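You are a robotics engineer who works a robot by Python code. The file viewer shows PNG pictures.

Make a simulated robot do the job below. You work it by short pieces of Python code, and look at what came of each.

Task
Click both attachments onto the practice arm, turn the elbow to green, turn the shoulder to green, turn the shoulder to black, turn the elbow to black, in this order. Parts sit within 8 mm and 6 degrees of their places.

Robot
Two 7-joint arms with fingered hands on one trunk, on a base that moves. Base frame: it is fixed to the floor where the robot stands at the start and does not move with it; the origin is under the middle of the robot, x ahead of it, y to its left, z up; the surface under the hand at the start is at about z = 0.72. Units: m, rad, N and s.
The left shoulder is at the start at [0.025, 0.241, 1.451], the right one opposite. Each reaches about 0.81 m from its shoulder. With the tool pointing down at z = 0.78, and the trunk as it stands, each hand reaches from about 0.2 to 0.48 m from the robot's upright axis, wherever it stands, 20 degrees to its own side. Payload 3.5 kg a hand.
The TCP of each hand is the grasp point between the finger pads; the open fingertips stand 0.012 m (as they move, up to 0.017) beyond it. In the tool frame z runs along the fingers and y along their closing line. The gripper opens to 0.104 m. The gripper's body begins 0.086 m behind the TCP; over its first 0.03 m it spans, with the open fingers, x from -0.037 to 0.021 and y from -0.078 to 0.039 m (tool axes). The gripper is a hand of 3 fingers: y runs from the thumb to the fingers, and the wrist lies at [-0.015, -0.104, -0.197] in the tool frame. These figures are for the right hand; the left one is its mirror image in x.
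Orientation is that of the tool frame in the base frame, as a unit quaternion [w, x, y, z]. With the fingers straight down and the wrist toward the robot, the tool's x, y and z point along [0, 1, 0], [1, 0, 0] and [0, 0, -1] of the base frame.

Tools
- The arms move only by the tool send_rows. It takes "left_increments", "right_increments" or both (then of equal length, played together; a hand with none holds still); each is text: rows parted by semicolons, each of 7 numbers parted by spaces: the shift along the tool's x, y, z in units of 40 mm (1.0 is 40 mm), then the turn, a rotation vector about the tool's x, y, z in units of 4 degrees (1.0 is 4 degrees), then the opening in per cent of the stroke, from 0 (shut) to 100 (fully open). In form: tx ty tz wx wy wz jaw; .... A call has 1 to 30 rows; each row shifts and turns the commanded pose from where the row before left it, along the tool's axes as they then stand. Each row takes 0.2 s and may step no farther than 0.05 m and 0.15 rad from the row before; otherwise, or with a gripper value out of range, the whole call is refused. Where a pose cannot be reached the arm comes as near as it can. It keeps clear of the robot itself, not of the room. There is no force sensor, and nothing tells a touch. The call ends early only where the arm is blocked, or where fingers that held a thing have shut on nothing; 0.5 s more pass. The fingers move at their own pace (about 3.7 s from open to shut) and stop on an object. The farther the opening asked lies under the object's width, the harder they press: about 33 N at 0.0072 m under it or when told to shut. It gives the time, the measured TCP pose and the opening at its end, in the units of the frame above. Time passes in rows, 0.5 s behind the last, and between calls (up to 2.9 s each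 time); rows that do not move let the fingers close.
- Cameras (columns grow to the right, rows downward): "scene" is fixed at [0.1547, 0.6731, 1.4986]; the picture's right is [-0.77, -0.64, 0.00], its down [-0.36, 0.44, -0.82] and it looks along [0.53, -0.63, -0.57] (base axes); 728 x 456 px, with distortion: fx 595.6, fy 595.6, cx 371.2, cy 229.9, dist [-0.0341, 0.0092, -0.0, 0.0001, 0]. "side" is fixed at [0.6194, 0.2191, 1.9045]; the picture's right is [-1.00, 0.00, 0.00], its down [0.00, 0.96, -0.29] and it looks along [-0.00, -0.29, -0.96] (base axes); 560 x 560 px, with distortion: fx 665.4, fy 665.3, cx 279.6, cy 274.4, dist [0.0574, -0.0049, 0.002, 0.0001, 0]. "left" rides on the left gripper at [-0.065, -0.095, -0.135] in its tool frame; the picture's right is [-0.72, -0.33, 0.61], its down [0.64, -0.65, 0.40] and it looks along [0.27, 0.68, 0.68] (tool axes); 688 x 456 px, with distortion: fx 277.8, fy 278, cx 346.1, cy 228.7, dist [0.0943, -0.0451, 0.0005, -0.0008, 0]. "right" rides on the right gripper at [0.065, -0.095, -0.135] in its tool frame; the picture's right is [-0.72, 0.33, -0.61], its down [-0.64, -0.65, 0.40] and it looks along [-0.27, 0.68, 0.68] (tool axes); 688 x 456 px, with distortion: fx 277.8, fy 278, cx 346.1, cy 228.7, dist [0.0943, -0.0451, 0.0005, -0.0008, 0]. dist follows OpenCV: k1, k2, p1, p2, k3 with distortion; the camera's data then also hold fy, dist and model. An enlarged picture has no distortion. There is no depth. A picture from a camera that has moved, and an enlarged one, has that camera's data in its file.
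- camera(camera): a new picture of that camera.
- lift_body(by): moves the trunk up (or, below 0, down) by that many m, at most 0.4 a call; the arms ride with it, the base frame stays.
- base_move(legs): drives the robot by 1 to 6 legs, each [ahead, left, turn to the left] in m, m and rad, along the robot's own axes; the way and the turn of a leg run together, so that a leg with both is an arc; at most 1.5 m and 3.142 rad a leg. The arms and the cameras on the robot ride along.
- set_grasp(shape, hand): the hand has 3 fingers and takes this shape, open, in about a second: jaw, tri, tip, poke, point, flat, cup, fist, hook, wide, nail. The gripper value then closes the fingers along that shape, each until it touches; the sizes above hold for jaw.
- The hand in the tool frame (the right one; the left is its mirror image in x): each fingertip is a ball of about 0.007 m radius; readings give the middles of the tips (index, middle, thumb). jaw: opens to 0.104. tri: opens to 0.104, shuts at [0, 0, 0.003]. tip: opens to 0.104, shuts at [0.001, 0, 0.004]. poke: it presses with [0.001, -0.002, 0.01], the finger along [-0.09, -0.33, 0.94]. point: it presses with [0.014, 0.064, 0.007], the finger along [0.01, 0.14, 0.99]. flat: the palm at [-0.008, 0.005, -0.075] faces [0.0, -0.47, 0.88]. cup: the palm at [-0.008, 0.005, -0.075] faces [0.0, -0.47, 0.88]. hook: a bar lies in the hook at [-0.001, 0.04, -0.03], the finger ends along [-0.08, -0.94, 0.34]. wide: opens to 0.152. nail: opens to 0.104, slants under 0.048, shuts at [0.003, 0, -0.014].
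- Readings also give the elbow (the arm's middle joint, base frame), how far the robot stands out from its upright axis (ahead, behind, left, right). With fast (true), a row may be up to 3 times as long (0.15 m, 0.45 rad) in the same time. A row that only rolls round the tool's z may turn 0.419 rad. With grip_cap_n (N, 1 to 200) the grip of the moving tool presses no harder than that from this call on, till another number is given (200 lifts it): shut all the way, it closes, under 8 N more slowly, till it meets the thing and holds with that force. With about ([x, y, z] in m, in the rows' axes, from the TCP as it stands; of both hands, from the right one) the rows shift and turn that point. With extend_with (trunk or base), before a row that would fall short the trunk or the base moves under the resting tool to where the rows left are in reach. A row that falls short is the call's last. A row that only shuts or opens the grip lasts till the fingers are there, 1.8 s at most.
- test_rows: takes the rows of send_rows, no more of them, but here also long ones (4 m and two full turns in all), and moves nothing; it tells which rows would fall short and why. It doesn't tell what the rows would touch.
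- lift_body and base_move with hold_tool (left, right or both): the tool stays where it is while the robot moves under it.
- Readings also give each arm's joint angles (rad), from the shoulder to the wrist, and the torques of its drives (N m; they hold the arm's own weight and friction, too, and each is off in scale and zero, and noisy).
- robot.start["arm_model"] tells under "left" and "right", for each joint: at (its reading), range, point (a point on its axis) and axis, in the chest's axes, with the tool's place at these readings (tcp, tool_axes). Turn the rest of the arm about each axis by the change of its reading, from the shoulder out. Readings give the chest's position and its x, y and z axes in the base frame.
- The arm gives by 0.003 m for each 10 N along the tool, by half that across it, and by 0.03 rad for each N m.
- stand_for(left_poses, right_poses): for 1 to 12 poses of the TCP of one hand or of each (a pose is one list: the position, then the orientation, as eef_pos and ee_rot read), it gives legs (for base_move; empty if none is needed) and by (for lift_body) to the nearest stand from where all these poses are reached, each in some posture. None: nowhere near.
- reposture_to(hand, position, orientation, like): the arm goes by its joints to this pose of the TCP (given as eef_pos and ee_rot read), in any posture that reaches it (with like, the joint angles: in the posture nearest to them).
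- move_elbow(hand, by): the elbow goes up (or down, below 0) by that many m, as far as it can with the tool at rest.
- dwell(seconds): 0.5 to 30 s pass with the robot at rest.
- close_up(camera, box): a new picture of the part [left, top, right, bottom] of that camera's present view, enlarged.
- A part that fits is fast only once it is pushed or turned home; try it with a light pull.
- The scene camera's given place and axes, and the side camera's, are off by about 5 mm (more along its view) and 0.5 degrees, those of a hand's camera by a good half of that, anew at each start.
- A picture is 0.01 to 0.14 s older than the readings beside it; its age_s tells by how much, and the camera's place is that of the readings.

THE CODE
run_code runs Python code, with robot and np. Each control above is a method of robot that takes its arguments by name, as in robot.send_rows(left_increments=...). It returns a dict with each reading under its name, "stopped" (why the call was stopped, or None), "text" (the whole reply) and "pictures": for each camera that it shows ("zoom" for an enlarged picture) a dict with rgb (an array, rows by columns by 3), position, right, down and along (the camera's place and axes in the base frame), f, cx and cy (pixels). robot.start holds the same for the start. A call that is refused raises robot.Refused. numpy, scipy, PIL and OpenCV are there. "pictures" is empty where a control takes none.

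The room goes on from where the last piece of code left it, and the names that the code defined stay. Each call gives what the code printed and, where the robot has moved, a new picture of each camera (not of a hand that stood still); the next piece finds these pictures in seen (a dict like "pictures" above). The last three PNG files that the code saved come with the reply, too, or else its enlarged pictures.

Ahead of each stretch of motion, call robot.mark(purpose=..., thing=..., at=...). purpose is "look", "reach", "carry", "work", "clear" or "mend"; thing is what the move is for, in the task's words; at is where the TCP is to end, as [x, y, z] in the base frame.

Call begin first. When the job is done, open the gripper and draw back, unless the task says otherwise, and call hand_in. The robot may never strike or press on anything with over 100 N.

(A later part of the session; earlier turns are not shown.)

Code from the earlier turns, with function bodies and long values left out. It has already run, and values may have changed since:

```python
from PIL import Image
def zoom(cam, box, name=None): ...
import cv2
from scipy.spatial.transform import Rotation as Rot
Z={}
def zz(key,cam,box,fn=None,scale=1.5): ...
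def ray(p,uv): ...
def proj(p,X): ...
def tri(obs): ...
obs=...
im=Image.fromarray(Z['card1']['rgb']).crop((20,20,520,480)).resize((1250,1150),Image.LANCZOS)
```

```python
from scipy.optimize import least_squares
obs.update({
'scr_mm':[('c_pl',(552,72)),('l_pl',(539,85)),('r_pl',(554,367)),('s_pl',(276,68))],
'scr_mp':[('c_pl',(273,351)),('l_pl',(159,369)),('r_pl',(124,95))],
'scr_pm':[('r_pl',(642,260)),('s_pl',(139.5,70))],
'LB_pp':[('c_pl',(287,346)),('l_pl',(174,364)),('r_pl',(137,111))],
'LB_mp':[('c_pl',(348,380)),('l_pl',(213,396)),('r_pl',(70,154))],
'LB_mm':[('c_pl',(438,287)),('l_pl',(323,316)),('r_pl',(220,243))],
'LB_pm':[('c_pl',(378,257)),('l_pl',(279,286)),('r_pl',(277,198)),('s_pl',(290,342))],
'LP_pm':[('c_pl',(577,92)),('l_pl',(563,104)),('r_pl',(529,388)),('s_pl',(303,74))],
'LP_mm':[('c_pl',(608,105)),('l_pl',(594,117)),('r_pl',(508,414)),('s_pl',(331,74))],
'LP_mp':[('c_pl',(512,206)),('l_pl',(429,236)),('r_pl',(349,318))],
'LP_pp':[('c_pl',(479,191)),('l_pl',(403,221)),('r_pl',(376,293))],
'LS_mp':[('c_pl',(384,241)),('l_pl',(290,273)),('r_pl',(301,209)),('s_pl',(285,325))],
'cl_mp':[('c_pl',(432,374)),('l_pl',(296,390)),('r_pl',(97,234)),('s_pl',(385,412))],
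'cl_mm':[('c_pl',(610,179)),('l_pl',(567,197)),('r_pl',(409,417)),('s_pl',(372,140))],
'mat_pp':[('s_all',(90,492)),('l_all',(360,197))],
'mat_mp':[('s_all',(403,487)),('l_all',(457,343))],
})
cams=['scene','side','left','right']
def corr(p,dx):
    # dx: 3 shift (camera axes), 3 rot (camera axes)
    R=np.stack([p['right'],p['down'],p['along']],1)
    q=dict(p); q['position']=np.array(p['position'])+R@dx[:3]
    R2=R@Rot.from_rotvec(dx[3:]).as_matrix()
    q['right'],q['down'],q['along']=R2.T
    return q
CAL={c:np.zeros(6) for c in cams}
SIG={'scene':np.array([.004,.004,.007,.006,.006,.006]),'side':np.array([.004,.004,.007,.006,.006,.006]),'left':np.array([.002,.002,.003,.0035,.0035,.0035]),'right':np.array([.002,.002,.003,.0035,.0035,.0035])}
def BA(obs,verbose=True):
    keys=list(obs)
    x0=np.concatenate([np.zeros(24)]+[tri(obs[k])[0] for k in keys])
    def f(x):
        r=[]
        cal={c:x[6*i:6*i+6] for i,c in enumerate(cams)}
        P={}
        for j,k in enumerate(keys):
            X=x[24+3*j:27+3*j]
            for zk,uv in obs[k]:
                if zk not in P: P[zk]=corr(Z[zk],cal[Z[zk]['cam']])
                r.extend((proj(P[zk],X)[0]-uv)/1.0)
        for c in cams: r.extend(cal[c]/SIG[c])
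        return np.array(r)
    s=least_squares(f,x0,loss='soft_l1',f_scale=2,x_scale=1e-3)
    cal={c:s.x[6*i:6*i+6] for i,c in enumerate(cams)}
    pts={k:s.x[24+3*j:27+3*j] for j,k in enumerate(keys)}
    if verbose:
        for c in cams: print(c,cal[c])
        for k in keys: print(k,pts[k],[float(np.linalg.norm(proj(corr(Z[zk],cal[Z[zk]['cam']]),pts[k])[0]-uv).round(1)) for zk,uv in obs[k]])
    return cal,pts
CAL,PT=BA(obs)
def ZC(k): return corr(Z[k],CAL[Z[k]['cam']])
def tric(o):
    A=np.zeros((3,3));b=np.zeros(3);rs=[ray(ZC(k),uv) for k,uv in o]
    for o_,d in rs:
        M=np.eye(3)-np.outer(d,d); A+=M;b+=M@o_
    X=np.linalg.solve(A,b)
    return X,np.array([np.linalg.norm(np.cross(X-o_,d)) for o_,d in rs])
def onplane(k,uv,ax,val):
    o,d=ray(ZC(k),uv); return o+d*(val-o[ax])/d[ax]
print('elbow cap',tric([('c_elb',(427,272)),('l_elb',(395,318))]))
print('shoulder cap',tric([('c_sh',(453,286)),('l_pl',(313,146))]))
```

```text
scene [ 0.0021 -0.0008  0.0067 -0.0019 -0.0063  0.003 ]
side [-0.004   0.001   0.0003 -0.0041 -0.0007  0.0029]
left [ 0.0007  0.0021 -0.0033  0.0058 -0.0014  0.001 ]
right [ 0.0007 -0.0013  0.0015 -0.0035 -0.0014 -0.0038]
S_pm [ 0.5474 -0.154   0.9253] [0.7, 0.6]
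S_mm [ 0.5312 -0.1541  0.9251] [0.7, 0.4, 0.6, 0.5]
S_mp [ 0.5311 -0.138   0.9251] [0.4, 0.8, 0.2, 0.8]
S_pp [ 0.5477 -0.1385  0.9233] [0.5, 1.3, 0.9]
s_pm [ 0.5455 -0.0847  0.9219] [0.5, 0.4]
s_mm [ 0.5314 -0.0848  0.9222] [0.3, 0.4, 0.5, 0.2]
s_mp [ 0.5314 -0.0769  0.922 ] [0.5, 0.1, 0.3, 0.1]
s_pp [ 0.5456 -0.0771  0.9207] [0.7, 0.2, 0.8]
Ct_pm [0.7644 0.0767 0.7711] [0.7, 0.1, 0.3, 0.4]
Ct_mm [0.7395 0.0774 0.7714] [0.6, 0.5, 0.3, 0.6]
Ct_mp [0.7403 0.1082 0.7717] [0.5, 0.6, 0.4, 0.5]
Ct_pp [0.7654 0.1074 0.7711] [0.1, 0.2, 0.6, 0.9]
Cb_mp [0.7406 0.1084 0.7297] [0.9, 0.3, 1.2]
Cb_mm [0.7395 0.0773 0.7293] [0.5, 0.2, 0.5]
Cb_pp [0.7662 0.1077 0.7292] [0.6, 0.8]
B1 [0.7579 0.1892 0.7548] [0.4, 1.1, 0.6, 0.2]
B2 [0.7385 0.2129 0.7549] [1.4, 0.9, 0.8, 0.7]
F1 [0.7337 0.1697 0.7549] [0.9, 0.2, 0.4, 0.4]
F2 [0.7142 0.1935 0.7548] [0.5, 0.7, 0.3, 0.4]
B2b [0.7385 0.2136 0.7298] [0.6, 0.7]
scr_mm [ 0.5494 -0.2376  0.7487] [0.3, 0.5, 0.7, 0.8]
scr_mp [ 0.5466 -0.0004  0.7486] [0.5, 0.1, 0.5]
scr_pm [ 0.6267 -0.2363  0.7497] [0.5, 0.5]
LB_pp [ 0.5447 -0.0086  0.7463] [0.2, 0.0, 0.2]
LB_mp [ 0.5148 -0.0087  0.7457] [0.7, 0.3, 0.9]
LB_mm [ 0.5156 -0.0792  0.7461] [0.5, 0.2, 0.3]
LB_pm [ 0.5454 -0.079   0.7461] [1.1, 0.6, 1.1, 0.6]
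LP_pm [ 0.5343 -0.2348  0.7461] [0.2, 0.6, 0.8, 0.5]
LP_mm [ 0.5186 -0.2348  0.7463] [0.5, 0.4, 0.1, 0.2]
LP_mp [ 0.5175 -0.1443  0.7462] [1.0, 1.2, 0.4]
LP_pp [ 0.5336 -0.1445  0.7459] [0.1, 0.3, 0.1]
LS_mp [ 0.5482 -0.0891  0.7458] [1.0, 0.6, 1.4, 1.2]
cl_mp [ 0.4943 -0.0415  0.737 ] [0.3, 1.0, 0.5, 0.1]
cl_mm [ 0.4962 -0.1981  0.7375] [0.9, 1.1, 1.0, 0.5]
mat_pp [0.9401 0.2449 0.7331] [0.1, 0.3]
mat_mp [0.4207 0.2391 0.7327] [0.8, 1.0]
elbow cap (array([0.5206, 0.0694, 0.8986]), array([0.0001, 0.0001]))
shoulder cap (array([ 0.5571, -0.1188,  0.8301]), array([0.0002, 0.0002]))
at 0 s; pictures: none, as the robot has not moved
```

```python
print('stud base',onplane('l_stud',(437,173),0,0.5311),onplane('c_stud',(502,229),0,0.5311),onplane('l_stud',(217,348),0,0.5314))
print('post base',[onplane('l_all',uv,2,0.72) for uv in [(377,293),(353,309),(371,269)]],[onplane('s_all',uv,2,0.72) for uv in [(232,547),(280,556)]],onplane('c_all',(274,445),2,0.72))
print('box bottom',[onplane('c_all',uv,2,1.29) for uv in [(99,124),(244,79),(34,88)]])
print('box l',onplane('l_all',(165,119),2,1.29),onplane('l_all',(148,165),2,1.29))
print('box top',tric([('c_all',(236,6)),('l_all',(74,126))]),tric([('c_all',(244,79)),('l_all',(148,165))]))
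print('card top far',tric([('c_all',(448,74)),('s_all',(105,2))]),'card bottom',onplane('s_all',(115,160),2,0.73),onplane('s_all',(331,206),2,0.73))
X=tric([('c_all',(448,74)),('s_all',(105,2))])[0]
print('card top near',onplane('s_all',(362,55),2,X[2]))
print('table edge',onplane('s_all',(424,202),2,0.72),onplane('s_all',(452,539),2,0.72))
print('base rim',onplane('s_all',(433,375),2,0.2),onplane('s_all',(433,375),2,0.1),onplane('s_all',(433,375),2,0.3))
def Rdown(yaw):
    # tool z down, tool y at yaw (deg)
    a=np.radians(yaw); y=np.array([np.cos(a),np.sin(a),0]); z=np.array([0,0,-1.]); return np.stack([np.cross(y,z),y,z],1)
def q(R):
    v=Rot.from_matrix(R).as_quat(); return [float(v[3]),float(v[0]),float(v[1]),float(v[2])]
def Rq(w): return Rot.from_quat([w[1],w[2],w[3],w[0]]).as_matrix()
def pose(p,R): return [float(a) for a in p]+q(R)
Gc=np.mean([PT[k] for k in ['B1','B2','F1','F2']],0); Cc=np.mean([PT[k] for k in ['Ct_pm','Ct_mm','Ct_mp','Ct_pp']],0)
d=(PT['F1']+PT['F2']-PT['B1']-PT['B2']); print(Gc,np.degrees(np.arctan2(d[1],d[0])));d=(PT['B1']+PT['F1']-PT['F2']-PT['B2']); print(np.degrees(np.arctan2(d[1],d[0])))
d=PT['Ct_pm']+PT['Ct_mm']-PT['Ct_mp']-PT['Ct_pp']; print(Cc,np.degrees(np.arctan2(d[1],d[0])))
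PL=[pose([0.736,0.191,0.746],Rdown(-51)),pose([0.539,-0.146,0.932],Rdown(0.6)),pose([0.752,0.092,0.757],Rdown(-91.5)),pose([0.538,-0.081,0.943],Rdown(0.6))]
for ps in [PL,PL[:1],PL[1:2],PL[2:3],PL[3:]]:
    print(robot.stand_for(left_poses=ps)['text'])
print('right')
for ps in [PL,PL[:1],PL[1:2],PL[2:3],PL[3:]]:
    print(robot.stand_for(right_poses=ps)['text'])
```

```text
stud base [ 0.5311 -0.138   0.9157] [ 0.5311 -0.1397  0.9144] [ 0.5314 -0.0772  0.9143]
post base [array([0.6264, 0.3482, 0.72  ]), array([0.6325, 0.4333, 0.72  ]), array([0.6981, 0.3319, 0.72  ])] [array([0.704 , 0.3327, 0.72  ]), array([0.6253, 0.3468, 0.72  ])] [0.6222 0.3505 0.72  ]
box bottom [array([0.6246, 0.4684, 1.29  ]), array([0.6122, 0.3222, 1.29  ]), array([0.7503, 0.4655, 1.29  ])]
box l [0.7109 0.2893 1.29  ] [0.5828 0.2911 1.29  ]
box top (array([0.6221, 0.3129, 1.3551]), array([0.0009, 0.0009])) (array([0.6223, 0.3146, 1.2853]), array([0.0001, 0.0001]))
card top far (array([ 0.9016, -0.5076,  0.9968]), array([0.0014, 0.0014])) card bottom [ 0.9383 -0.3622  0.73  ] [ 0.5258 -0.2644  0.73  ]
card top near [ 0.4926 -0.4076  0.9968]
table edge [ 0.3481 -0.2756  0.72  ] [0.3421 0.3224 0.72  ]
base rim [ 0.2361 -0.0207  0.2   ] [ 0.2133 -0.0348  0.1   ] [ 0.2588 -0.0066  0.3   ]
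[0.7361 0.1913 0.7549] -141.12260065913807
-50.63144774628906
[0.7524 0.0924 0.7713] -91.74760987294249
legs: [[0.075, 0.0, 0.0], [0.0, 0.0, -0.262]]
by: -0.5
legs: [[0.075, 0.0, 0.0]]
by: -0.5
legs: [[0.075, -0.075, 0.0]]
by: -0.2
legs: [[0.075, 0.0, 0.0], [0.0, 0.0, -0.262]]
by: -0.5
legs: []
by: -0.3
right
legs: [[0.075, 0.225, 0.0], [0.0, 0.0, 0.262]]
by: -0.5
legs: [[0.075, 0.3, 0.0]]
by: -0.5
legs: []
by: -0.1
legs: [[0.075, 0.075, 0.0], [0.0, 0.0, 0.524]]
by: -0.5
legs: []
by: -0.2
at 0 s; pictures: scene, side
```

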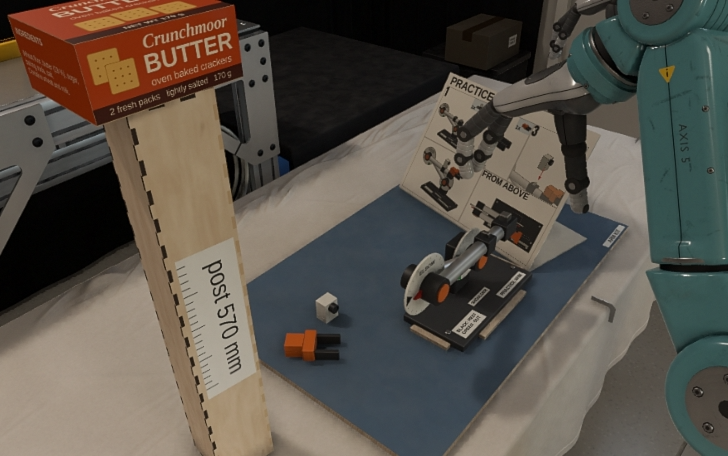

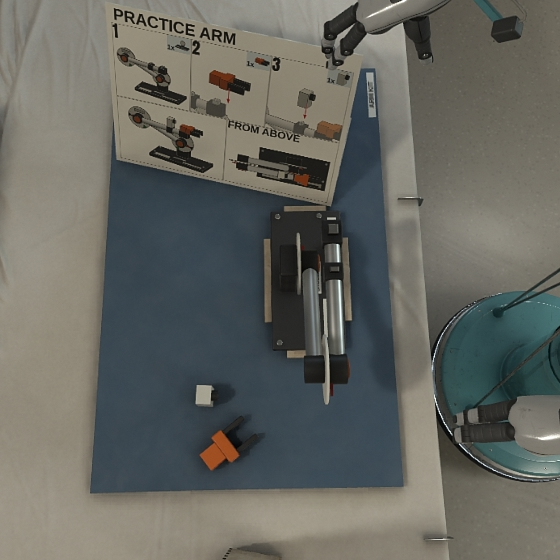

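```python
AM=robot.start['arm_model']
def fk(hand,qv,chest=None,full=False):
    m=AM[hand]; R=np.eye(3); t=np.zeros(3); pts=[];axs=[]
    for i in range(7):
        a=np.array(m['axis'][i]); a/=np.linalg.norm(a); p=np.array(m['point'][i])
        pts.append(R@p+t); axs.append(R@a)
        Ri=Rot.from_rotvec(a*(qv[i]-m['at'][i])).as_matrix()
        t=R@(p-Ri@p)+t; R=R@Ri
    P=R@np.array(m['tcp'])+t; T=R@np.array(m['tool_axes']).T
    pts=np.array(pts);axs=np.array(axs)
    if chest is not None:
        cp,cR=chest; P=cR@P+cp; T=cR@T; pts=pts@cR.T+cp; axs=axs@cR.T
    return (P,T,pts,axs) if full else (P,T)
def chest_of(r): return np.array(r['chest position']),np.array(r['chest axes']).T
S=robot.start
print(fk('left',S['left_joint angles'],chest_of(S),True)[:3])
print(fk('right',S['right_joint angles'],chest_of(S),True)[:3])
def Rt(yaw,tilt,pitch=0):
    # tilt about tool y (positive: fingers point toward tool +x), pitch about tool x
    return Rdown(yaw)@Rot.from_euler('y',tilt,degrees=True).as_matrix()@Rot.from_euler('x',pitch,degrees=True).as_matrix()
print(Rt(-91.5,30))
for x in [0.6,0.7,0.75,0.8,0.85,0.9,0.95,1.0,1.1]:
    print(x,[robot.stand_for(right_poses=[pose([x,-0.24,z],Rdown(0))])['text'].replace('\n',' ') for z in (0.75,0.95)])
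for t in (20,30,40):
    PL=[pose([0.736,0.191,0.744],Rt(-51,t)),pose([0.539,-0.146,0.932],Rt(0.6,t)),pose([0.752,0.092,0.757],Rt(-91.5,t)),pose([0.538,-0.081,0.943],Rt(0.6,t))]
    print(t,'L',robot.stand_for(left_poses=PL)['text'].replace('\n',' '),'R',robot.stand_for(right_poses=PL)['text'].replace('\n',' '))
zz('s_base','side',[400,270,560,500],'a.png');zz('l_base','left',[480,280,688,456],'b.png');zz('s_hand','side',[310,0,540,110],'c.png')
```

```text
(array([0.3726, 0.1697, 1.193 ]), array([[ 0.0005,  1.    ,  0.0004],
       [ 1.    , -0.0005, -0.0009],
       [-0.0009,  0.0004, -1.    ]]), array([[0.0249, 0.1722, 1.4513],
       [0.0249, 0.2392, 1.4513],
       [0.0475, 0.2553, 1.3652],
       [0.1269, 0.2835, 1.1696],
       [0.189 , 0.2495, 1.2307],
       [0.2681, 0.185 , 1.3902],
       [0.3012, 0.1849, 1.3463]]))
(array([ 0.4936, -0.2812,  1.1734]), array([[ 0.0003,  1.    , -0.0005],
       [ 1.    , -0.0003,  0.0009],
       [ 0.0009, -0.0005, -1.    ]]), array([[ 0.0249, -0.1748,  1.4513],
       [ 0.0249, -0.2418,  1.4513],
       [ 0.0598, -0.2982,  1.3898],
       [ 0.1678, -0.4211,  1.2533],
       [ 0.2521, -0.3905,  1.2802],
       [ 0.3892, -0.2964,  1.3707],
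       [ 0.4223, -0.2964,  1.3268]]))
[[ 0.8657 -0.0262  0.4998]
 [-0.0227 -0.9997 -0.0131]
 [ 0.5     0.     -0.866 ]]
0.6 ['legs: [] by: -0.3', 'legs: [] by: -0.2']
0.7 ['legs: [] by: -0.5', 'legs: [[0.075, 0.0, 0.0]] by: -0.3']
0.75 ['legs: [[0.075, 0.0, 0.0]] by: -0.4', 'legs: [[0.075, 0.0, 0.0]] by: -0.4']
0.8 ['legs: [[0.075, 0.0, 0.0]] by: -0.5', 'legs: [[0.075, 0.0, 0.0], [0.0, 0.0, 0.262]] by: -0.4']
0.85 ['legs: [[0.075, 0.0, 0.0], [0.0, 0.0, 0.262]] by: -0.5', 'legs: [[0.075, 0.0, 0.0], [0.0, 0.0, 0.524]] by: -0.4']
0.9 ['legs: [[0.075, -0.075, 0.0], [0.0, 0.0, 0.524]] by: -0.5', 'legs: [[0.075, -0.15, 0.0], [0.0, 0.0, 1.047]] by: -0.3']
0.95 ['legs: [[0.075, -0.075, 0.0], [0.0, 0.0, 0.524]] by: -0.5', 'legs: [[0.075, -0.225, 0.0], [0.0, 0.0, 1.047]] by: -0.4']
1.0 ['legs: [[0.075, -0.225, 0.0], [0.0, 0.0, 1.047]] by: -0.5', 'legs: None by: None']
1.1 ['legs: None by: None', 'legs: None by: None']
20 L legs: [[0.075, -0.075, 0.0]] by: -0.5 R legs: [[0.075, 0.15, 0.0], [0.0, 0.0, 0.262]] by: -0.5
30 L legs: [[0.075, -0.075, 0.0]] by: -0.5 R legs: [[0.075, 0.225, 0.0]] by: -0.5
40 L legs: [[0.075, -0.15, 0.0]] by: -0.4 R legs: [[0.075, 0.15, 0.0]] by: -0.5
at 0 s; pictures: scene, side, a.png, b.png, c.png
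```

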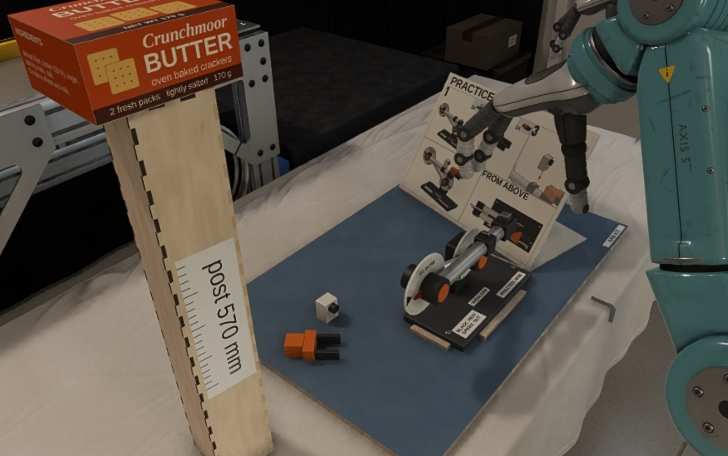

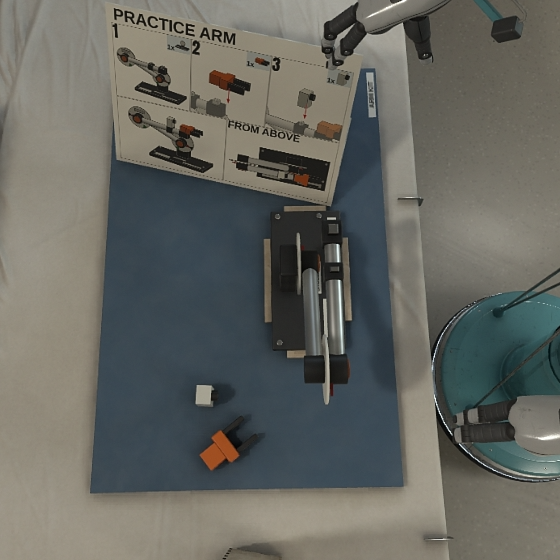

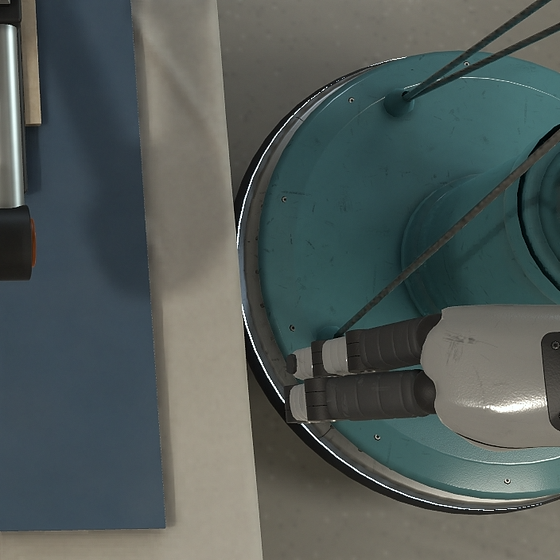

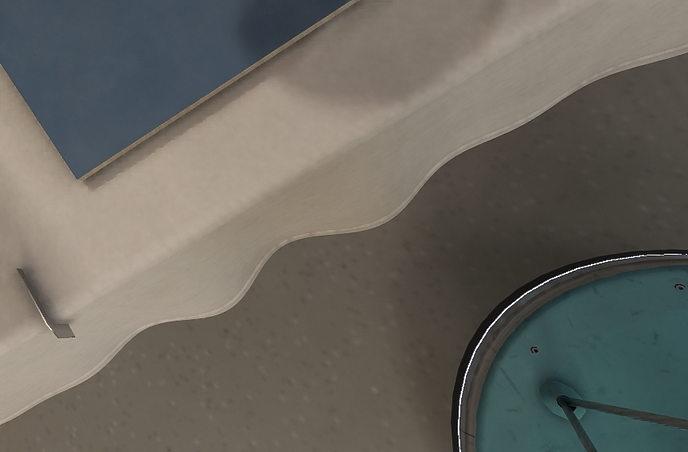

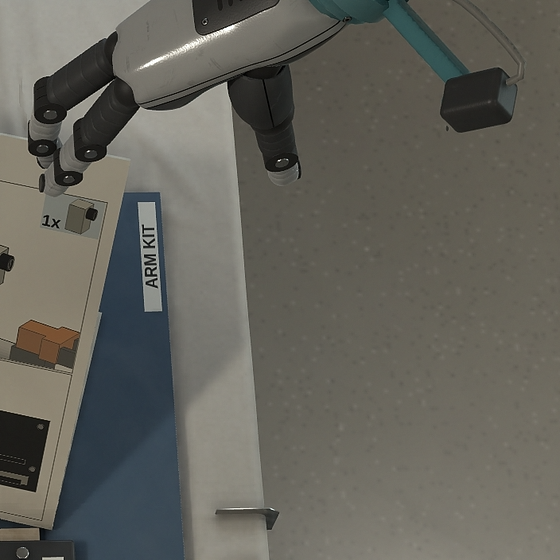

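```python
def rows_from(P0,R0,poses,jaws):
    out=[];P=np.array(P0,float);R=np.array(R0)
    for (p,Rn),j in zip(poses,jaws):
        d=R.T@(np.array(p)-P)/0.04; w=np.degrees(Rot.from_matrix(R.T@Rn).as_rotvec())/4
        out.append(' '.join('%.5f'%v for v in list(d)+list(w))+' %.1f'%j); P=np.array(p);R=Rn
    return '; '.join(out)
P0=np.array(S['right_eef_pos']);R0=Rq(S['right_ee_rot'])
for z in (0.75,0.95):
  for x in [0.5,0.55,0.6,0.65,0.68,0.71,0.74,0.77,0.8,0.83,0.86]:
    r=robot.test_rows(right_increments=rows_from(P0,R0,[([x,-0.226,z],Rdown(0))],[100]))
    print(x,z,r['text'].replace('\n',' | '))
```

```text
0.5 0.75 right hand would fall short: row 1 (row 1: the arm is stretched; short by 0.053 m and 0.0 rad; the last pose is in reach with the trunk moved by -0.1 m; with extend_with the robot looks for a place from which the rows are in reach) | right fingertips at the last pose, as now bent (base frame): [[0.558, -0.22, 0.747], [0.559, -0.237, 0.746], [0.441, -0.226, 0.748]]
0.55 0.75 right hand would fall short: row 1 (row 1: the arm is stretched; short by 0.09 m and 0.0 rad; the last pose is in reach with the trunk moved by -0.15 m; with extend_with the robot looks for a place from which the rows are in reach) | right fingertips at the last pose, as now bent (base frame): [[0.608, -0.22, 0.747], [0.609, -0.237, 0.746], [0.491, -0.226, 0.748]]
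0.6 0.75 right hand would fall short: row 1 (row 1: the arm is stretched; short by 0.127 m and 0.0 rad; the last pose is in reach with the trunk moved by -0.2 m; with extend_with the robot looks for a place from which the rows are in reach) | right fingertips at the last pose, as now bent (base frame): [[0.658, -0.22, 0.747], [0.659, -0.237, 0.746], [0.541, -0.226, 0.748]]
0.65 0.75 right hand would fall short: row 1 (row 1: the arm is stretched; short by 0.164 m and 0.0 rad; the last pose is in reach with the trunk moved by -0.25 m; with extend_with the robot looks for a place from which the rows are in reach) | right fingertips at the last pose, as now bent (base frame): [[0.708, -0.22, 0.747], [0.709, -0.237, 0.746], [0.591, -0.226, 0.748]]
0.68 0.75 right hand would fall short: row 1 (row 1: the arm is stretched; short by 0.185 m and 0.0 rad; the last pose is in reach with the trunk moved by -0.3 m; with extend_with the robot looks for a place from which the rows are in reach) | right fingertips at the last pose, as now bent (base frame): [[0.738, -0.22, 0.747], [0.739, -0.237, 0.746], [0.621, -0.226, 0.748]]
0.71 0.75 right hand would fall short: row 1 (row 1: the arm is stretched; short by 0.208 m and 0.0 rad; the last pose is in reach with the trunk moved by -0.35 m; with extend_with the robot looks for a place from which the rows are in reach) | right fingertips at the last pose, as now bent (base frame): [[0.768, -0.22, 0.747], [0.769, -0.237, 0.746], [0.651, -0.226, 0.748]]
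0.74 0.75 right hand would fall short: row 1 (row 1: the arm is stretched; short by 0.23 m and 0.0 rad; the last pose is in reach with the trunk moved by -0.4 m; with extend_with the robot looks for a place from which the rows are in reach) | right fingertips at the last pose, as now bent (base frame): [[0.798, -0.22, 0.747], [0.799, -0.237, 0.746], [0.681, -0.226, 0.748]]
0.77 0.75 right hand would fall short: row 1 (row 1: the arm is stretched; short by 0.253 m and 0.0 rad; the last pose is in reach with the trunk moved by -0.45 m; with extend_with the robot looks for a place from which the rows are in reach) | right fingertips at the last pose, as now bent (base frame): [[0.828, -0.22, 0.747], [0.829, -0.237, 0.746], [0.711, -0.226, 0.748]]
0.8 0.75 right hand would fall short: row 1 (row 1: the arm is stretched; short by 0.276 m and 0.0 rad; the last pose is in reach with the trunk moved by -0.5 m; with extend_with the robot looks for a place from which the rows are in reach) | right fingertips at the last pose, as now bent (base frame): [[0.858, -0.22, 0.747], [0.859, -0.237, 0.746], [0.741, -0.226, 0.748]]
0.83 0.75 right hand would fall short: row 1 (row 1: the arm is stretched; short by 0.301 m and 0.0 rad; the last pose is in reach with the trunk moved by -0.45 m; with extend_with the robot looks for a place from which the rows are in reach) | right fingertips at the last pose, as now bent (base frame): [[0.888, -0.22, 0.747], [0.889, -0.237, 0.746], [0.771, -0.226, 0.748]]
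0.86 0.75 right hand would fall short: row 1 (row 1: the arm is stretched; short by 0.323 m and 0.0 rad; no clear posture reaches the last pose from here; it does with the base 0.2 m ahead and 0.0 to the left and the trunk moved by -0.3; with extend_with the robot looks for a place from which the rows are in reach) | right fingertips at the last pose, as now bent (base frame): [[0.918, -0.22, 0.747], [0.919, -0.237, 0.746], [0.801, -0.226, 0.748]]
0.5 0.95 every row is in reach | right fingertips at the last pose, as now bent (base frame): [[0.558, -0.22, 0.947], [0.559, -0.237, 0.946], [0.441, -0.226, 0.948]]
0.55 0.95 every row is in reach | right fingertips at the last pose, as now bent (base frame): [[0.608, -0.22, 0.947], [0.609, -0.237, 0.946], [0.491, -0.226, 0.948]]
0.6 0.95 every row is in reach | right fingertips at the last pose, as now bent (base frame): [[0.658, -0.22, 0.947], [0.659, -0.237, 0.946], [0.541, -0.226, 0.948]]
0.65 0.95 right hand would fall short: row 1 (row 1: the arm is stretched; short by 0.023 m and 0.0 rad; the last pose is in reach with the trunk moved by -0.15 m; with extend_with the robot looks for a place from which the rows are in reach) | right fingertips at the last pose, as now bent (base frame): [[0.708, -0.22, 0.947], [0.709, -0.237, 0.946], [0.591, -0.226, 0.948]]
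0.68 0.95 right hand would fall short: row 1 (row 1: the arm is stretched; short by 0.053 m and 0.0 rad; the last pose is in reach with the trunk moved by -0.2 m; with extend_with the robot looks for a place from which the rows are in reach) | right fingertips at the last pose, as now bent (base frame): [[0.738, -0.22, 0.947], [0.739, -0.237, 0.946], [0.621, -0.226, 0.948]]
0.71 0.95 right hand would fall short: row 1 (row 1: the arm is stretched; short by 0.079 m and 0.0 rad; the last pose is in reach with the trunk moved by -0.25 m; with extend_with the robot looks for a place from which the rows are in reach) | right fingertips at the last pose, as now bent (base frame): [[0.768, -0.22, 0.947], [0.769, -0.237, 0.946], [0.651, -0.226, 0.948]]
0.74 0.95 right hand would fall short: row 1 (row 1: the arm is stretched; short by 0.106 m and 0.0 rad; the last pose is in reach with the trunk moved by -0.35 m; with extend_with the robot looks for a place from which the rows are in reach) | right fingertips at the last pose, as now bent (base frame): [[0.798, -0.22, 0.947], [0.799, -0.237, 0.946], [0.681, -0.226, 0.948]]
0.77 0.95 right hand would fall short: row 1 (row 1: the arm is stretched; short by 0.132 m and 0.0 rad; the last pose is in reach with the trunk moved by -0.3 m; with extend_with the robot looks for a place from which the rows are in reach) | right fingertips at the last pose, as now bent (base frame): [[0.828, -0.22, 0.947], [0.829, -0.237, 0.946], [0.711, -0.226, 0.948]]
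0.8 0.95 right hand would fall short: row 1 (row 1: the arm is stretched; short by 0.16 m and 0.0 rad; the last pose is in reach with the trunk moved by -0.4 m; with extend_with the robot looks for a place from which the rows are in reach) | right fingertips at the last pose, as now bent (base frame): [[0.858, -0.22, 0.947], [0.859, -0.237, 0.946], [0.741, -0.226, 0.948]]
0.83 0.95 right hand would fall short: row 1 (row 1: the arm is stretched; short by 0.187 m and 0.0 rad; no clear posture reaches the last pose from here; it does with the base 0.2 m ahead and 0.0 to the left and the trunk moved by -0.15; with extend_with the robot looks for a place from which the rows are in reach) | right fingertips at the last pose, as now bent (base frame): [[0.888, -0.221, 0.947], [0.889, -0.238, 0.946], [0.771, -0.226, 0.948]]
0.86 0.95 right hand would fall short: row 1 (row 1: the arm is stretched; short by 0.216 m and 0.0 rad; no clear posture reaches the last pose from here; it does with the base 0.2 m ahead and 0.0 to the left and the trunk moved by -0.15; with extend_with the robot looks for a place from which the rows are in reach) | right fingertips at the last pose, as now bent (base frame): [[0.918, -0.22, 0.947], [0.919, -0.237, 0.946], [0.801, -0.226, 0.948]]
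at 0 s; pictures: scene, side
```

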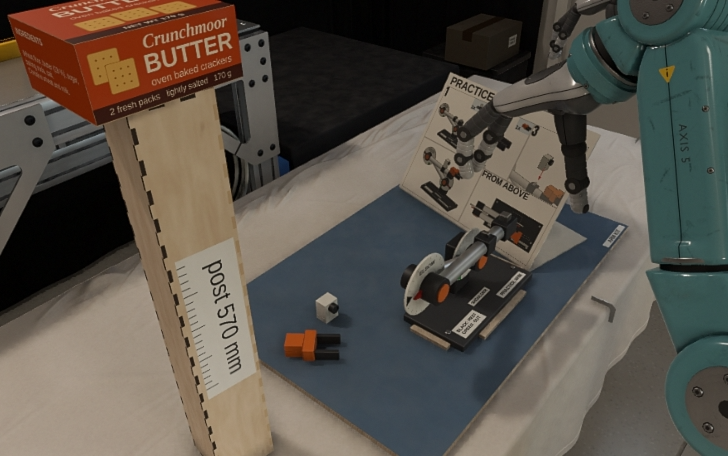

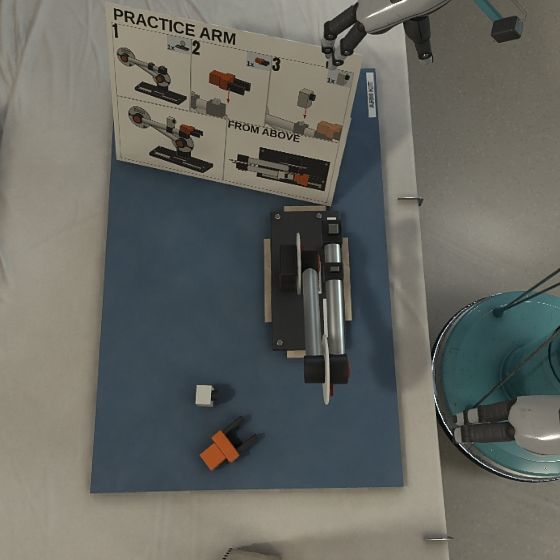

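```python
P,T,pts,axs=fk('left',np.zeros(7),None,True)
print(P,T,pts,axs,sep='\n')
zz('c_hand','scene',[440,0,728,230],'a.png')
zz('c_fing','scene',[445,95,545,190],'b.png')
zz('s_fing','side',[445,385,525,465],'c.png')
# cross piece
for nm,o in {'X1':[('s_part',(186,346)),('c_part',(295,241)),('r_part',(324,181)),('l_part',(277,256))],
 'X2':[('s_part',(229,312)),('c_part',(344,241)),('r_part',(316,213)),('l_part',(309,258))],
 'X3':[('s_part',(323,435)),('c_part',(335,334)),('r_part',(92,152)),('l_part',(276,366))],
 'X4':[('s_part',(281,469)),('c_part',(283,334)),('r_part',(106,121)),('l_part',(242,361))]}.items(): print(nm,tric(o))
```

```text
[-0.0152  0.2254 -0.8002]
[[ 0.0001  0.7987 -0.6017]
 [ 1.     -0.0002  0.    ]
 [-0.0001 -0.6017 -0.7987]]
[[ 0.02    0.1735  0.    ]
 [ 0.02    0.2405  0.    ]
 [ 0.02    0.2406 -0.0905]
 [ 0.0488  0.2405 -0.3015]
 [ 0.0201  0.2405 -0.3905]
 [ 0.0201  0.2405 -0.5799]
 [ 0.0201  0.2405 -0.6348]]
[[ 0.     -1.      0.    ]
 [ 1.      0.      0.0001]
 [-0.0001  0.0001  1.    ]
 [-0.     -1.      0.0001]
 [-0.0001  0.0001  1.    ]
 [-0.0001 -1.      0.    ]
 [-0.0001  0.0001  1.    ]]
X1 (array([0.7378, 0.1619, 0.7533]), array([0.0007, 0.0007, 0.0003, 0.0002]))
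X2 (array([0.7242, 0.1515, 0.7554]), array([0.0006, 0.001 , 0.0008, 0.0005]))
X3 (array([0.6932, 0.1885, 0.7561]), array([0.0008, 0.0011, 0.0009, 0.0006]))
X4 (array([0.707 , 0.1988, 0.754 ]), array([0.0001, 0.0007, 0.0006, 0.0003]))
at 0 s; pictures: a.png, b.png, c.png
```

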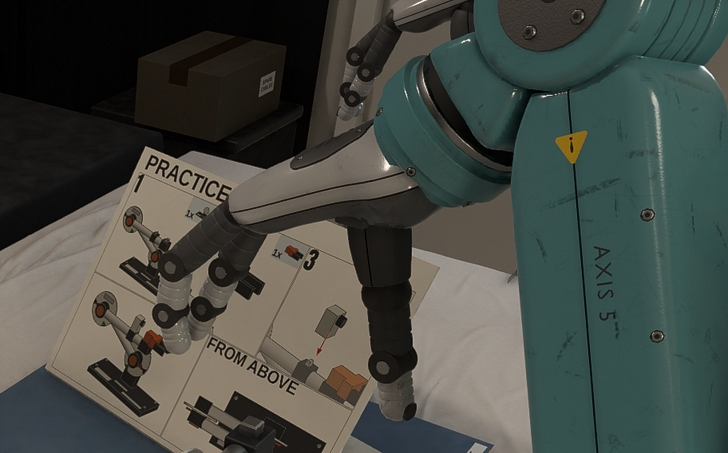

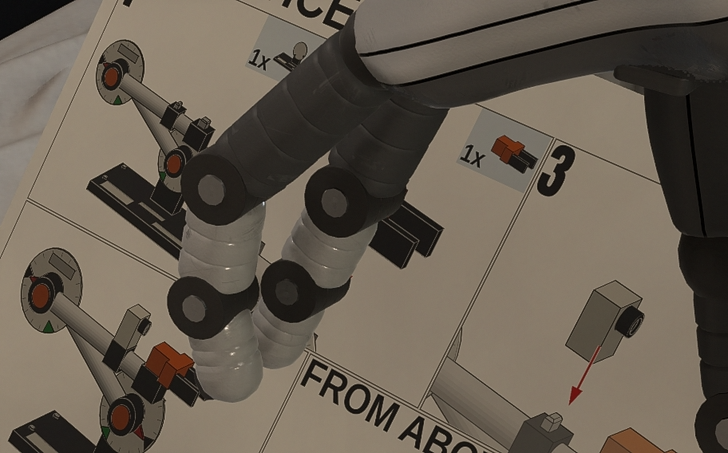

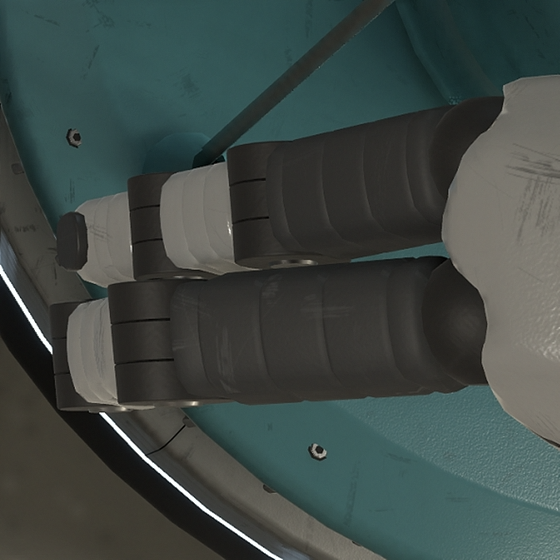

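```python
T0=fk('left',np.zeros(7))[1]; SH=np.array([0.02,0.2405,0.]); EU=np.array([0.0288,0,-0.3015]); EW=np.array([-0.0287,0,-0.2784]); WT=T0.T@np.array([0.0353,0.0151,0.2203])
RNG=np.array(AM['left']['range'])
def Ry(a): c,s=np.cos(a),np.sin(a); return np.array([[c,0,s],[0,1,0],[-s,0,c]])
def Rx(a): c,s=np.cos(a),np.sin(a); return np.array([[1,0,0],[0,c,-s],[0,s,c]])
def Rz(a): c,s=np.cos(a),np.sin(a); return np.array([[c,-s,0],[s,c,0],[0,0,1]])
SW=np.radians(np.arange(-180,180,5))
def wrap(a): return (a+np.pi)%(2*np.pi)-np.pi
def ik_all(P,R,chest):
    cp,cR=chest; Pc=cR.T@(np.array(P)-cp); Rc=cR.T@R
    w=Pc+Rc@WT-SH; d=np.linalg.norm(w)
    a,b=np.linalg.norm(EU),np.linalg.norm(EW)
    c=(d*d-a*a-b*b)/(2*a*b)
    if abs(c)>1: return None
    q4=np.arccos(c)+np.arctan2(0.0288,0.3015)+np.arctan2(0.0287,0.2784)
    w0=EU+Ry(-q4)@EW
    u=w/d; u0=w0/np.linalg.norm(w0)
    dn=np.array([0,0,-1.]); e=dn-u*(dn@u); e/=np.linalg.norm(e)
    e0=EU-u0*(EU@u0); e0/=np.linalg.norm(e0)
    Rb=np.stack([u,e,np.cross(u,e)],1)@np.stack([u0,e0,np.cross(u0,e0)],0)
    Rs=Rot.from_rotvec(SW[:,None]*u).as_matrix()@Rb
    eu=Rot.from_matrix(Rs).as_euler('YXZ'); q1,q2,q3=-eu[:,0],eu[:,1],eu[:,2]
    Rw=np.transpose(Rs@Ry(-q4),(0,2,1))@Rc@T0.T
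    ew=Rot.from_matrix(Rw).as_euler('ZYZ'); q5,q6,q7=ew[:,0],-ew[:,1],ew[:,2]
    Q=np.stack([q1,q2,q3,np.full_like(q1,q4),q5,q6,q7],1)
    El=(SH+Rs@EU)@cR.T+cp; W=cR@(w+SH)+cp
    return Q,El,W,d
def margin(Q): return np.minimum(Q-RNG[:,0],RNG[:,1]-Q).min(1)
def chest_guess(bx,by_,yaw,dz):
    off=np.interp(-dz,[0,.1,.2,.3,.45],[0,0.01,.035,.065,.13]); pit=0.0127+off/0.45
    Rb=Rz(np.radians(yaw)); return np.array([bx,by_,0])+Rb@np.array([0.005+off,0,1.4516+dz]), Rb@Ry(pit)
YA=np.radians(0.65); RA=Rz(YA); AX=RA[:,0]
Sx=np.array([0.5571,-0.1188,0.8301]); Ex=np.array([0.5206,0.0694,0.8986])
Ef=Ex+AX*0.0162; Su=Sx+AX*0.0165
def tubeR(ang,phi,psi):
    # ang: roll from the rest forearm (deg, about -x); phi about tube; psi about closing line
    return RA@Rx(-np.radians(ang))@Ry(-np.radians(phi))@Rt(0,psi)
def fpose(th,r,phi,psi): return Ef+RA@Rx(-np.radians(th))@np.array([0,-r,0]), tubeR(th,phi,psi)
def upose(al,r,phi,psi,swap): # al from +y
    return Su+RA@Rx(np.radians(al))@np.array([0,r,0]), tubeR((180 if swap else 0)-al,phi,psi)
def torso_clear(El,W,chest):
    cp,cR=chest; s=np.linspace(0,1,6)[None,:,None]
    X=(El[:,None,:]*(1-s)+W*s-cp)@cR
    dx=np.maximum(np.abs(X[...,0])-0.05,0); dy=np.maximum(np.abs(X[...,1])-0.09,0)
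    return (np.hypot(dx,dy)-0.07-0.045).min(1)
def best(P,R,chest):
    o=ik_all(P,R,chest)
    if o is None: return -1,None,None,None
    Q,El,W,d=o; m=np.minimum(margin(Q),torso_clear(El,W,chest)*8); m=np.minimum(m,(0.58-d)*10); i=m.argmax()
    return m[i],Q[i],El[i],np.degrees(SW[i])
PP=[([0.736,0.191,0.745],Rt(-51,12)),([0.539,-0.146,0.931],Rt(0.6,12)),([0.539,-0.146,0.99],Rt(0.6,12)),([0.752,0.092,0.757],Rt(-91.5,30)),([0.538,-0.081,0.943],Rt(0.6,30))]
res=[]
for by_ in (0,-0.05,-0.1,-0.15):
  for yaw in (0,-15,-30,-40):
    for dz in (-.15,-.2,-.25,-.3,-.35):
      ch=chest_guess(0.075,by_,yaw,dz)
      m=[best(p,R,ch)[0] for p,R in PP]
      if min(m)<0.15: continue
      fe=max((min(best(*fpose(t,0.1,phi,psi),ch)[0] for t in (0,60,120)),phi,psi) for phi in (30,45,60,75) for psi in (0,))
      us=max((min(best(*upose(t,0.11,phi,psi,sw),ch)[0] for t in (20,70,120)),phi,psi,sw) for phi in (45,60,75) for psi in (0,) for sw in (0,1))
      print(by_,yaw,dz,np.round(m,2),np.round(fe,2),np.round(us,2))
```

```text
0 -15 -0.25 [0.68 0.34 0.33 0.5  0.28] [ 0.14 60.    0.  ] [ 0.41 75.    0.    0.  ]
0 -15 -0.3 [1.04 0.33 0.34 0.86 0.27] [-0.02 75.    0.  ] [ 0.41 75.    0.    0.  ]
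0 -15 -0.35 [0.87 0.33 0.34 0.96 0.29] [-0.18 75.    0.  ] [ 0.29 75.    0.    0.  ]
0 -30 -0.2 [0.67 0.43 0.43 0.53 0.33] [ 0.18 60.    0.  ] [ 0.5 75.   0.   0. ]
0 -30 -0.25 [1.05 0.44 0.45 0.92 0.32] [ 0.03 60.    0.  ] [ 0.46 75.    0.    0.  ]
0 -30 -0.3 [0.88 0.46 0.48 0.94 0.33] [-0.16 60.    0.  ] [ 0.36 60.    0.    0.  ]
0 -30 -0.35 [0.71 0.45 0.43 0.75 0.38] [-0.36 60.    0.  ] [ 0.15 60.    0.    0.  ]
0 -40 -0.15 [0.44 0.41 0.39 0.34 0.31] [ 0.29 45.    0.  ] [ 0.46 75.    0.    0.  ]
0 -40 -0.2 [0.82 0.38 0.39 0.73 0.29] [ 0.13 60.    0.  ] [ 0.48 75.    0.    0.  ]
0 -40 -0.25 [1.   0.37 0.4  1.04 0.27] [-0.01 60.    0.  ] [ 0.41 60.    0.    0.  ]
0 -40 -0.3 [0.82 0.38 0.38 0.85 0.27] [-0.2 60.   0. ] [ 0.23 60.    0.    0.  ]
0 -40 -0.35 [0.67 0.3  0.34 0.68 0.28] [-0.38 60.    0.  ] [ 0.06 75.    0.    1.  ]
-0.05 0 -0.3 [0.48 0.21 0.21 0.32 0.19] [ 0.06 75.    0.  ] [ 0.34 45.    0.    1.  ]
-0.05 0 -0.35 [0.86 0.2  0.21 0.7  0.18] [-0.1 75.   0. ] [ 0.29 75.    0.    0.  ]
-0.05 -15 -0.25 [0.61 0.44 0.45 0.49 0.36] [ 0.09 60.    0.  ] [ 0.51 75.    0.    0.  ]
-0.05 -15 -0.3 [0.96 0.43 0.45 0.85 0.37] [-0.11 60.    0.  ] [ 0.37 60.    0.    0.  ]
-0.05 -15 -0.35 [0.92 0.45 0.47 0.97 0.39] [-0.3 75.   0. ] [ 0.21 60.    0.    0.  ]
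-0.05 -30 -0.2 [0.57 0.4  0.42 0.49 0.31] [ 0.21 60.    0.  ] [ 0.55 75.    0.    0.  ]
-0.05 -30 -0.25 [0.93 0.4  0.42 0.87 0.31] [ 0.01 60.    0.  ] [ 0.4 60.   0.   0. ]
-0.05 -30 -0.3 [0.95 0.38 0.38 0.98 0.33] [-0.19 60.    0.  ] [ 0.22 60.    0.    0.  ]
-0.05 -30 -0.35 [0.78 0.3  0.35 0.79 0.28] [-0.38 60.    0.  ] [ 0.06 75.    0.    1.  ]
-0.05 -40 -0.15 [0.33 0.37 0.38 0.28 0.27] [ 0.18 30.    0.  ] [ 0.53 75.    0.    0.  ]
-0.05 -40 -0.2 [0.69 0.36 0.33 0.66 0.24] [ 0.17 60.    0.  ] [ 0.47 75.    0.    0.  ]
-0.05 -40 -0.25 [0.97 0.28 0.25 1.02 0.26] [-0.01 60.    0.  ] [ 0.34 45.    0.    1.  ]
-0.05 -40 -0.3 [0.91 0.2  0.2  0.91 0.18] [-0.21 60.    0.  ] [ 0.17 45.    0.    1.  ]
-0.1 0 -0.3 [0.4  0.34 0.36 0.29 0.3 ] [ 0. 60.  0.] [ 0.4 75.   0.   0. ]
-0.1 0 -0.35 [0.77 0.34 0.36 0.67 0.3 ] [-0.19 60.    0.  ] [ 0.29 60.    0.    0.  ]
-0.1 -15 -0.25 [0.5  0.45 0.48 0.43 0.37] [ 0.07 60.    0.  ] [ 0.45 60.    0.    0.  ]
-0.1 -15 -0.3 [0.84 0.47 0.48 0.78 0.37] [-0.12 60.    0.  ] [ 0.3 45.   0.   1. ]
-0.1 -15 -0.35 [0.99 0.41 0.44 1.02 0.38] [-0.32 60.    0.  ] [ 0.12 75.    0.    1.  ]
-0.1 -30 -0.2 [0.42 0.4  0.34 0.4  0.26] [ 0.19 60.    0.  ] [ 0.48 60.    0.    0.  ]
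-0.1 -30 -0.25 [0.77 0.29 0.26 0.77 0.27] [-0.01 60.    0.  ] [ 0.37 45.    0.    1.  ]
-0.1 -30 -0.3 [1.03 0.2  0.21 1.05 0.19] [-0.2 60.   0. ] [ 0.18 45.    0.    1.  ]
-0.1 -40 -0.15 [0.17 0.36 0.27 0.17 0.22] [ 0.21 30.    0.  ] [ 0.55 75.    0.    0.  ]
-0.1 -40 -0.2 [0.51 0.24 0.17 0.53 0.22] [ 0.14 60.    0.  ] [ 0.41 75.    0.    0.  ]
-0.15 0 -0.3 [0.27 0.46 0.48 0.22 0.41] [ 0. 60.  0.] [ 0.41 45.    0.    1.  ]
-0.15 0 -0.35 [0.64 0.48 0.5  0.59 0.41] [-0.19 60.    0.  ] [ 0.21 45.    0.    1.  ]
-0.15 -15 -0.25 [0.34 0.39 0.36 0.33 0.32] [ 0.05 60.    0.  ] [ 0.43 45.    0.    1.  ]
-0.15 -15 -0.3 [0.67 0.31 0.32 0.67 0.3 ] [-0.14 60.    0.  ] [ 0.25 45.    0.    1.  ]
-0.15 -15 -0.35 [1.01 0.24 0.29 1.03 0.22] [-0.34 30.    0.  ] [ 0.05 60.    0.    1.  ]
-0.15 -30 -0.2 [0.24 0.26 0.18 0.27 0.25] [ 0.12 60.    0.  ] [ 0.43 75.    0.    0.  ]
at 0 s; pictures: none, as the robot has not moved
```

```python
robot.mark(purpose='reach',thing='gripper attachment',at=[0.736,0.191,0.745])
r=robot.base_move(legs=[[0.083,-0.02,-0.524]])
print(r['text']); LAST=r
```

```text
time_s: 2.0
left_eef_pos: [0.4812, -0.0812, 1.1928]
left_ee_rot: [0.0, 0.867, 0.498, -0.001]
left_grip_width: 0.1037
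left_shape: jaw
left_fingertips: [[-0.0059, 0.0576, 0.0027], [0.0105, 0.0591, 0.0043], [-0.0002, -0.0596, 0.0022]]
left_joint angles: [0.271, 0.178, -0.328, 2.429, 0.037, -2.005, 0.386]
left_joint torques: [5.03, 0.65, 1.6, 4.5, -0.21, 0.56, 0.06]
left_elbow: [0.3277, 0.1425, 1.1691]
right_eef_pos: [0.358, -0.532, 1.1737]
right_ee_rot: [-0.001, 0.868, 0.497, -0.001]
right_grip_width: 0.1036
right_shape: jaw
right_fingertips: [[0.0058, 0.0577, 0.0032], [-0.0114, 0.0588, 0.0039], [-0.0006, -0.0591, 0.0021]]
right_joint angles: [0.529, 0.672, -0.387, 1.934, 0.552, -1.517, 0.522]
right_joint torques: [10.59, 4.19, 4.26, 3.28, -0.29, 0.43, -0.01]
right_elbow: [0.0064, -0.4902, 1.2547]
trunk travel left (down, up): [-0.545, 0.209]
robot x, y, heading: [0.0733, -0.041, -0.531]
stands out: [0.569, 0.24, 0.347, 0.496]
chest position: [0.0778, -0.0427, 1.451]
chest axes: [[0.8621, -0.5066, -0.0122], [0.5066, 0.8622, -0.0003], [0.0106, -0.0059, 0.9999]]
at 2 s; pictures: scene, right, left, side
```

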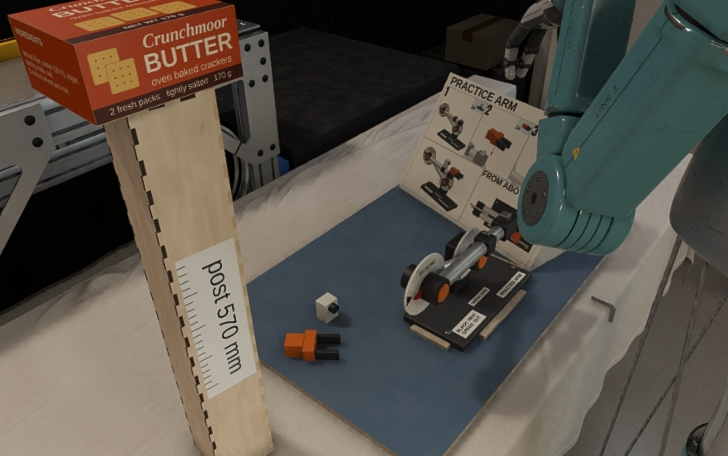

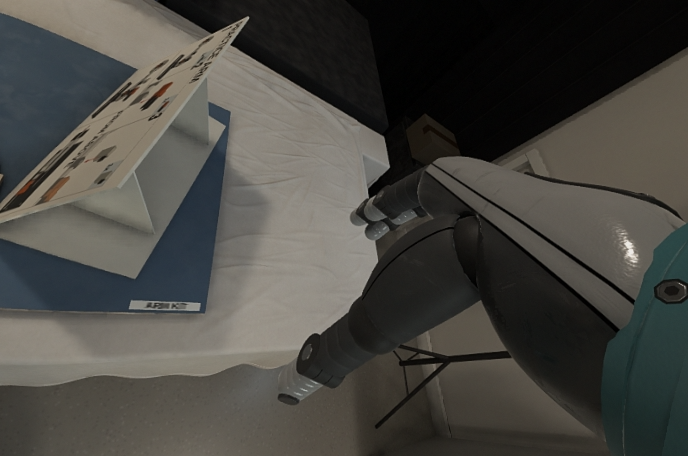

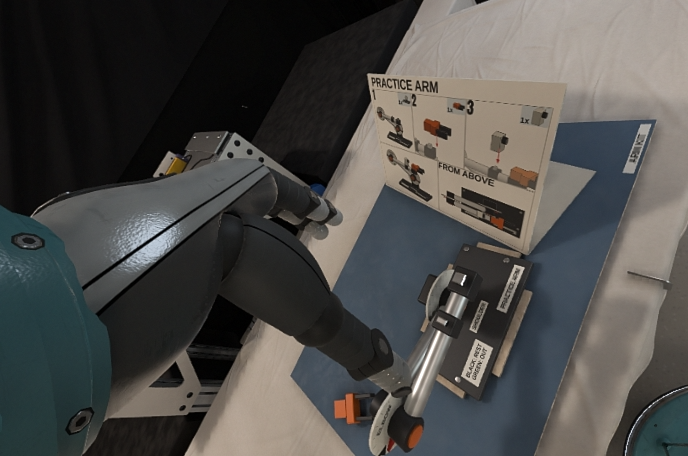

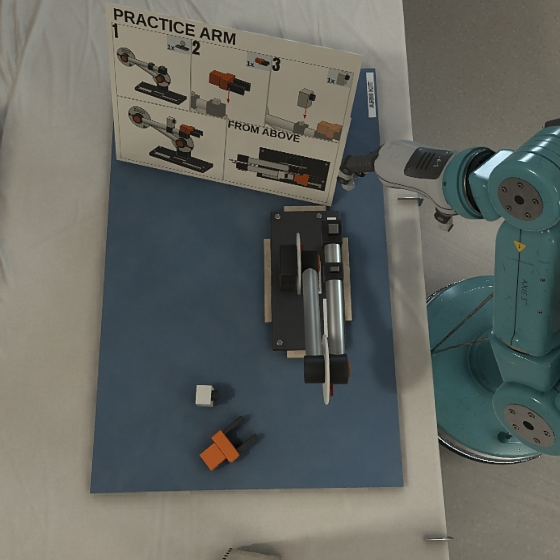

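```python
def overlay(key,pts,fn,scale=1.0,edges=None,label=False):
    p=ZC(key); im=cv2.resize(np.ascontiguousarray(Z[key]['rgb']),None,fx=scale,fy=scale,interpolation=cv2.INTER_CUBIC)
    for k,X in pts.items():
        uv=(proj(p,X)[0]+0.5)*scale-0.5
        if 0<=uv[0]<im.shape[1] and 0<=uv[1]<im.shape[0]:
            cv2.circle(im,(int(round(uv[0])),int(round(uv[1]))),2,(0,255,0),-1)
            if label: print(key,k,proj(p,X)[0].round(1))
    for A,B in (edges or []):
        a=(proj(p,A)[0]+0.5)*scale-0.5;b=(proj(p,B)[0]+0.5)*scale-0.5
        cv2.line(im,tuple((a*16).astype(int)),tuple((b*16).astype(int)),(0,255,255),1,cv2.LINE_AA,4)
    Image.fromarray(im).save(fn)
zz('l1_stud','left',[410,255,510,345]); zz('l1_pl','left',[400,235,560,410]); zz('l1_g','left',[315,380,395,440])
overlay('l1_stud',PT,'a.png',label=True);overlay('l1_pl',PT,'b.png',label=True);overlay('l1_g',PT,'c.png',label=True)
```

```text
l1_stud S_pm [327.7  82.5]
l1_stud S_mm [381.1 102. ]
l1_stud S_mp [358.3 153.9]
l1_stud S_pp [307.4 132.1]
l1_stud s_pm [238.8 306.8]
l1_stud s_mm [283.4 329.5]
l1_stud s_mp [272.  355.9]
l1_stud s_pp [229.3 331.9]
l1_stud scr_mm [574.4  24.9]
l1_stud LB_pm [420.7 415.8]
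l1_stud LP_pm [615.4  46.5]
l1_stud LP_mm [661.3  60.3]
l1_stud LP_mp [568.8 287.2]
l1_stud LP_pp [523.3 267.4]
l1_stud LS_mp [424.6 386.8]
l1_pl S_pm [287.3  95.3]
l1_pl S_mm [315.2 105.5]
l1_pl S_mp [303.3 132.7]
l1_pl S_pp [276.7 121.2]
l1_pl s_pm [240.8 212.6]
l1_pl s_mm [264.2 224.4]
l1_pl s_mp [258.2 238.2]
l1_pl s_pp [235.9 225.7]
l1_pl Ct_pm [ 11.  301.9]
l1_pl Ct_mm [ 29.6 318.7]
l1_pl Ct_mp [ 12.3 352.3]
l1_pl Cb_mp [ 40.7 355.7]
l1_pl Cb_mm [ 57.5 323.4]
l1_pl Cb_pp [ 22.  338.1]
l1_pl scr_mm [416.3  65.2]
l1_pl scr_mp [287.7 373.6]
l1_pl scr_pm [314.4  36.2]
l1_pl LB_pp [296.2 364.3]
l1_pl LB_mp [338.6 391.5]
l1_pl LB_mm [379.1 292. ]
l1_pl LB_pm [335.9 269.6]
l1_pl LP_pm [437.8  76.5]
l1_pl LP_mm [461.7  83.7]
l1_pl LP_mp [413.4 202.3]
l1_pl LP_pp [389.6 192. ]
l1_pl LS_mp [338.  254.4]
l1_pl cl_mp [393.  364.6]
l1_pl cl_mm [479.7 146.9]
l1_g B1 [181.6 158.4]
l1_g B2 [185.1 287.1]
l1_g F1 [267.  149.7]
l1_g F2 [273.7 281.8]
l1_g B2b [240.6 285.6]
at 2 s; pictures: a.png, b.png, c.png
```

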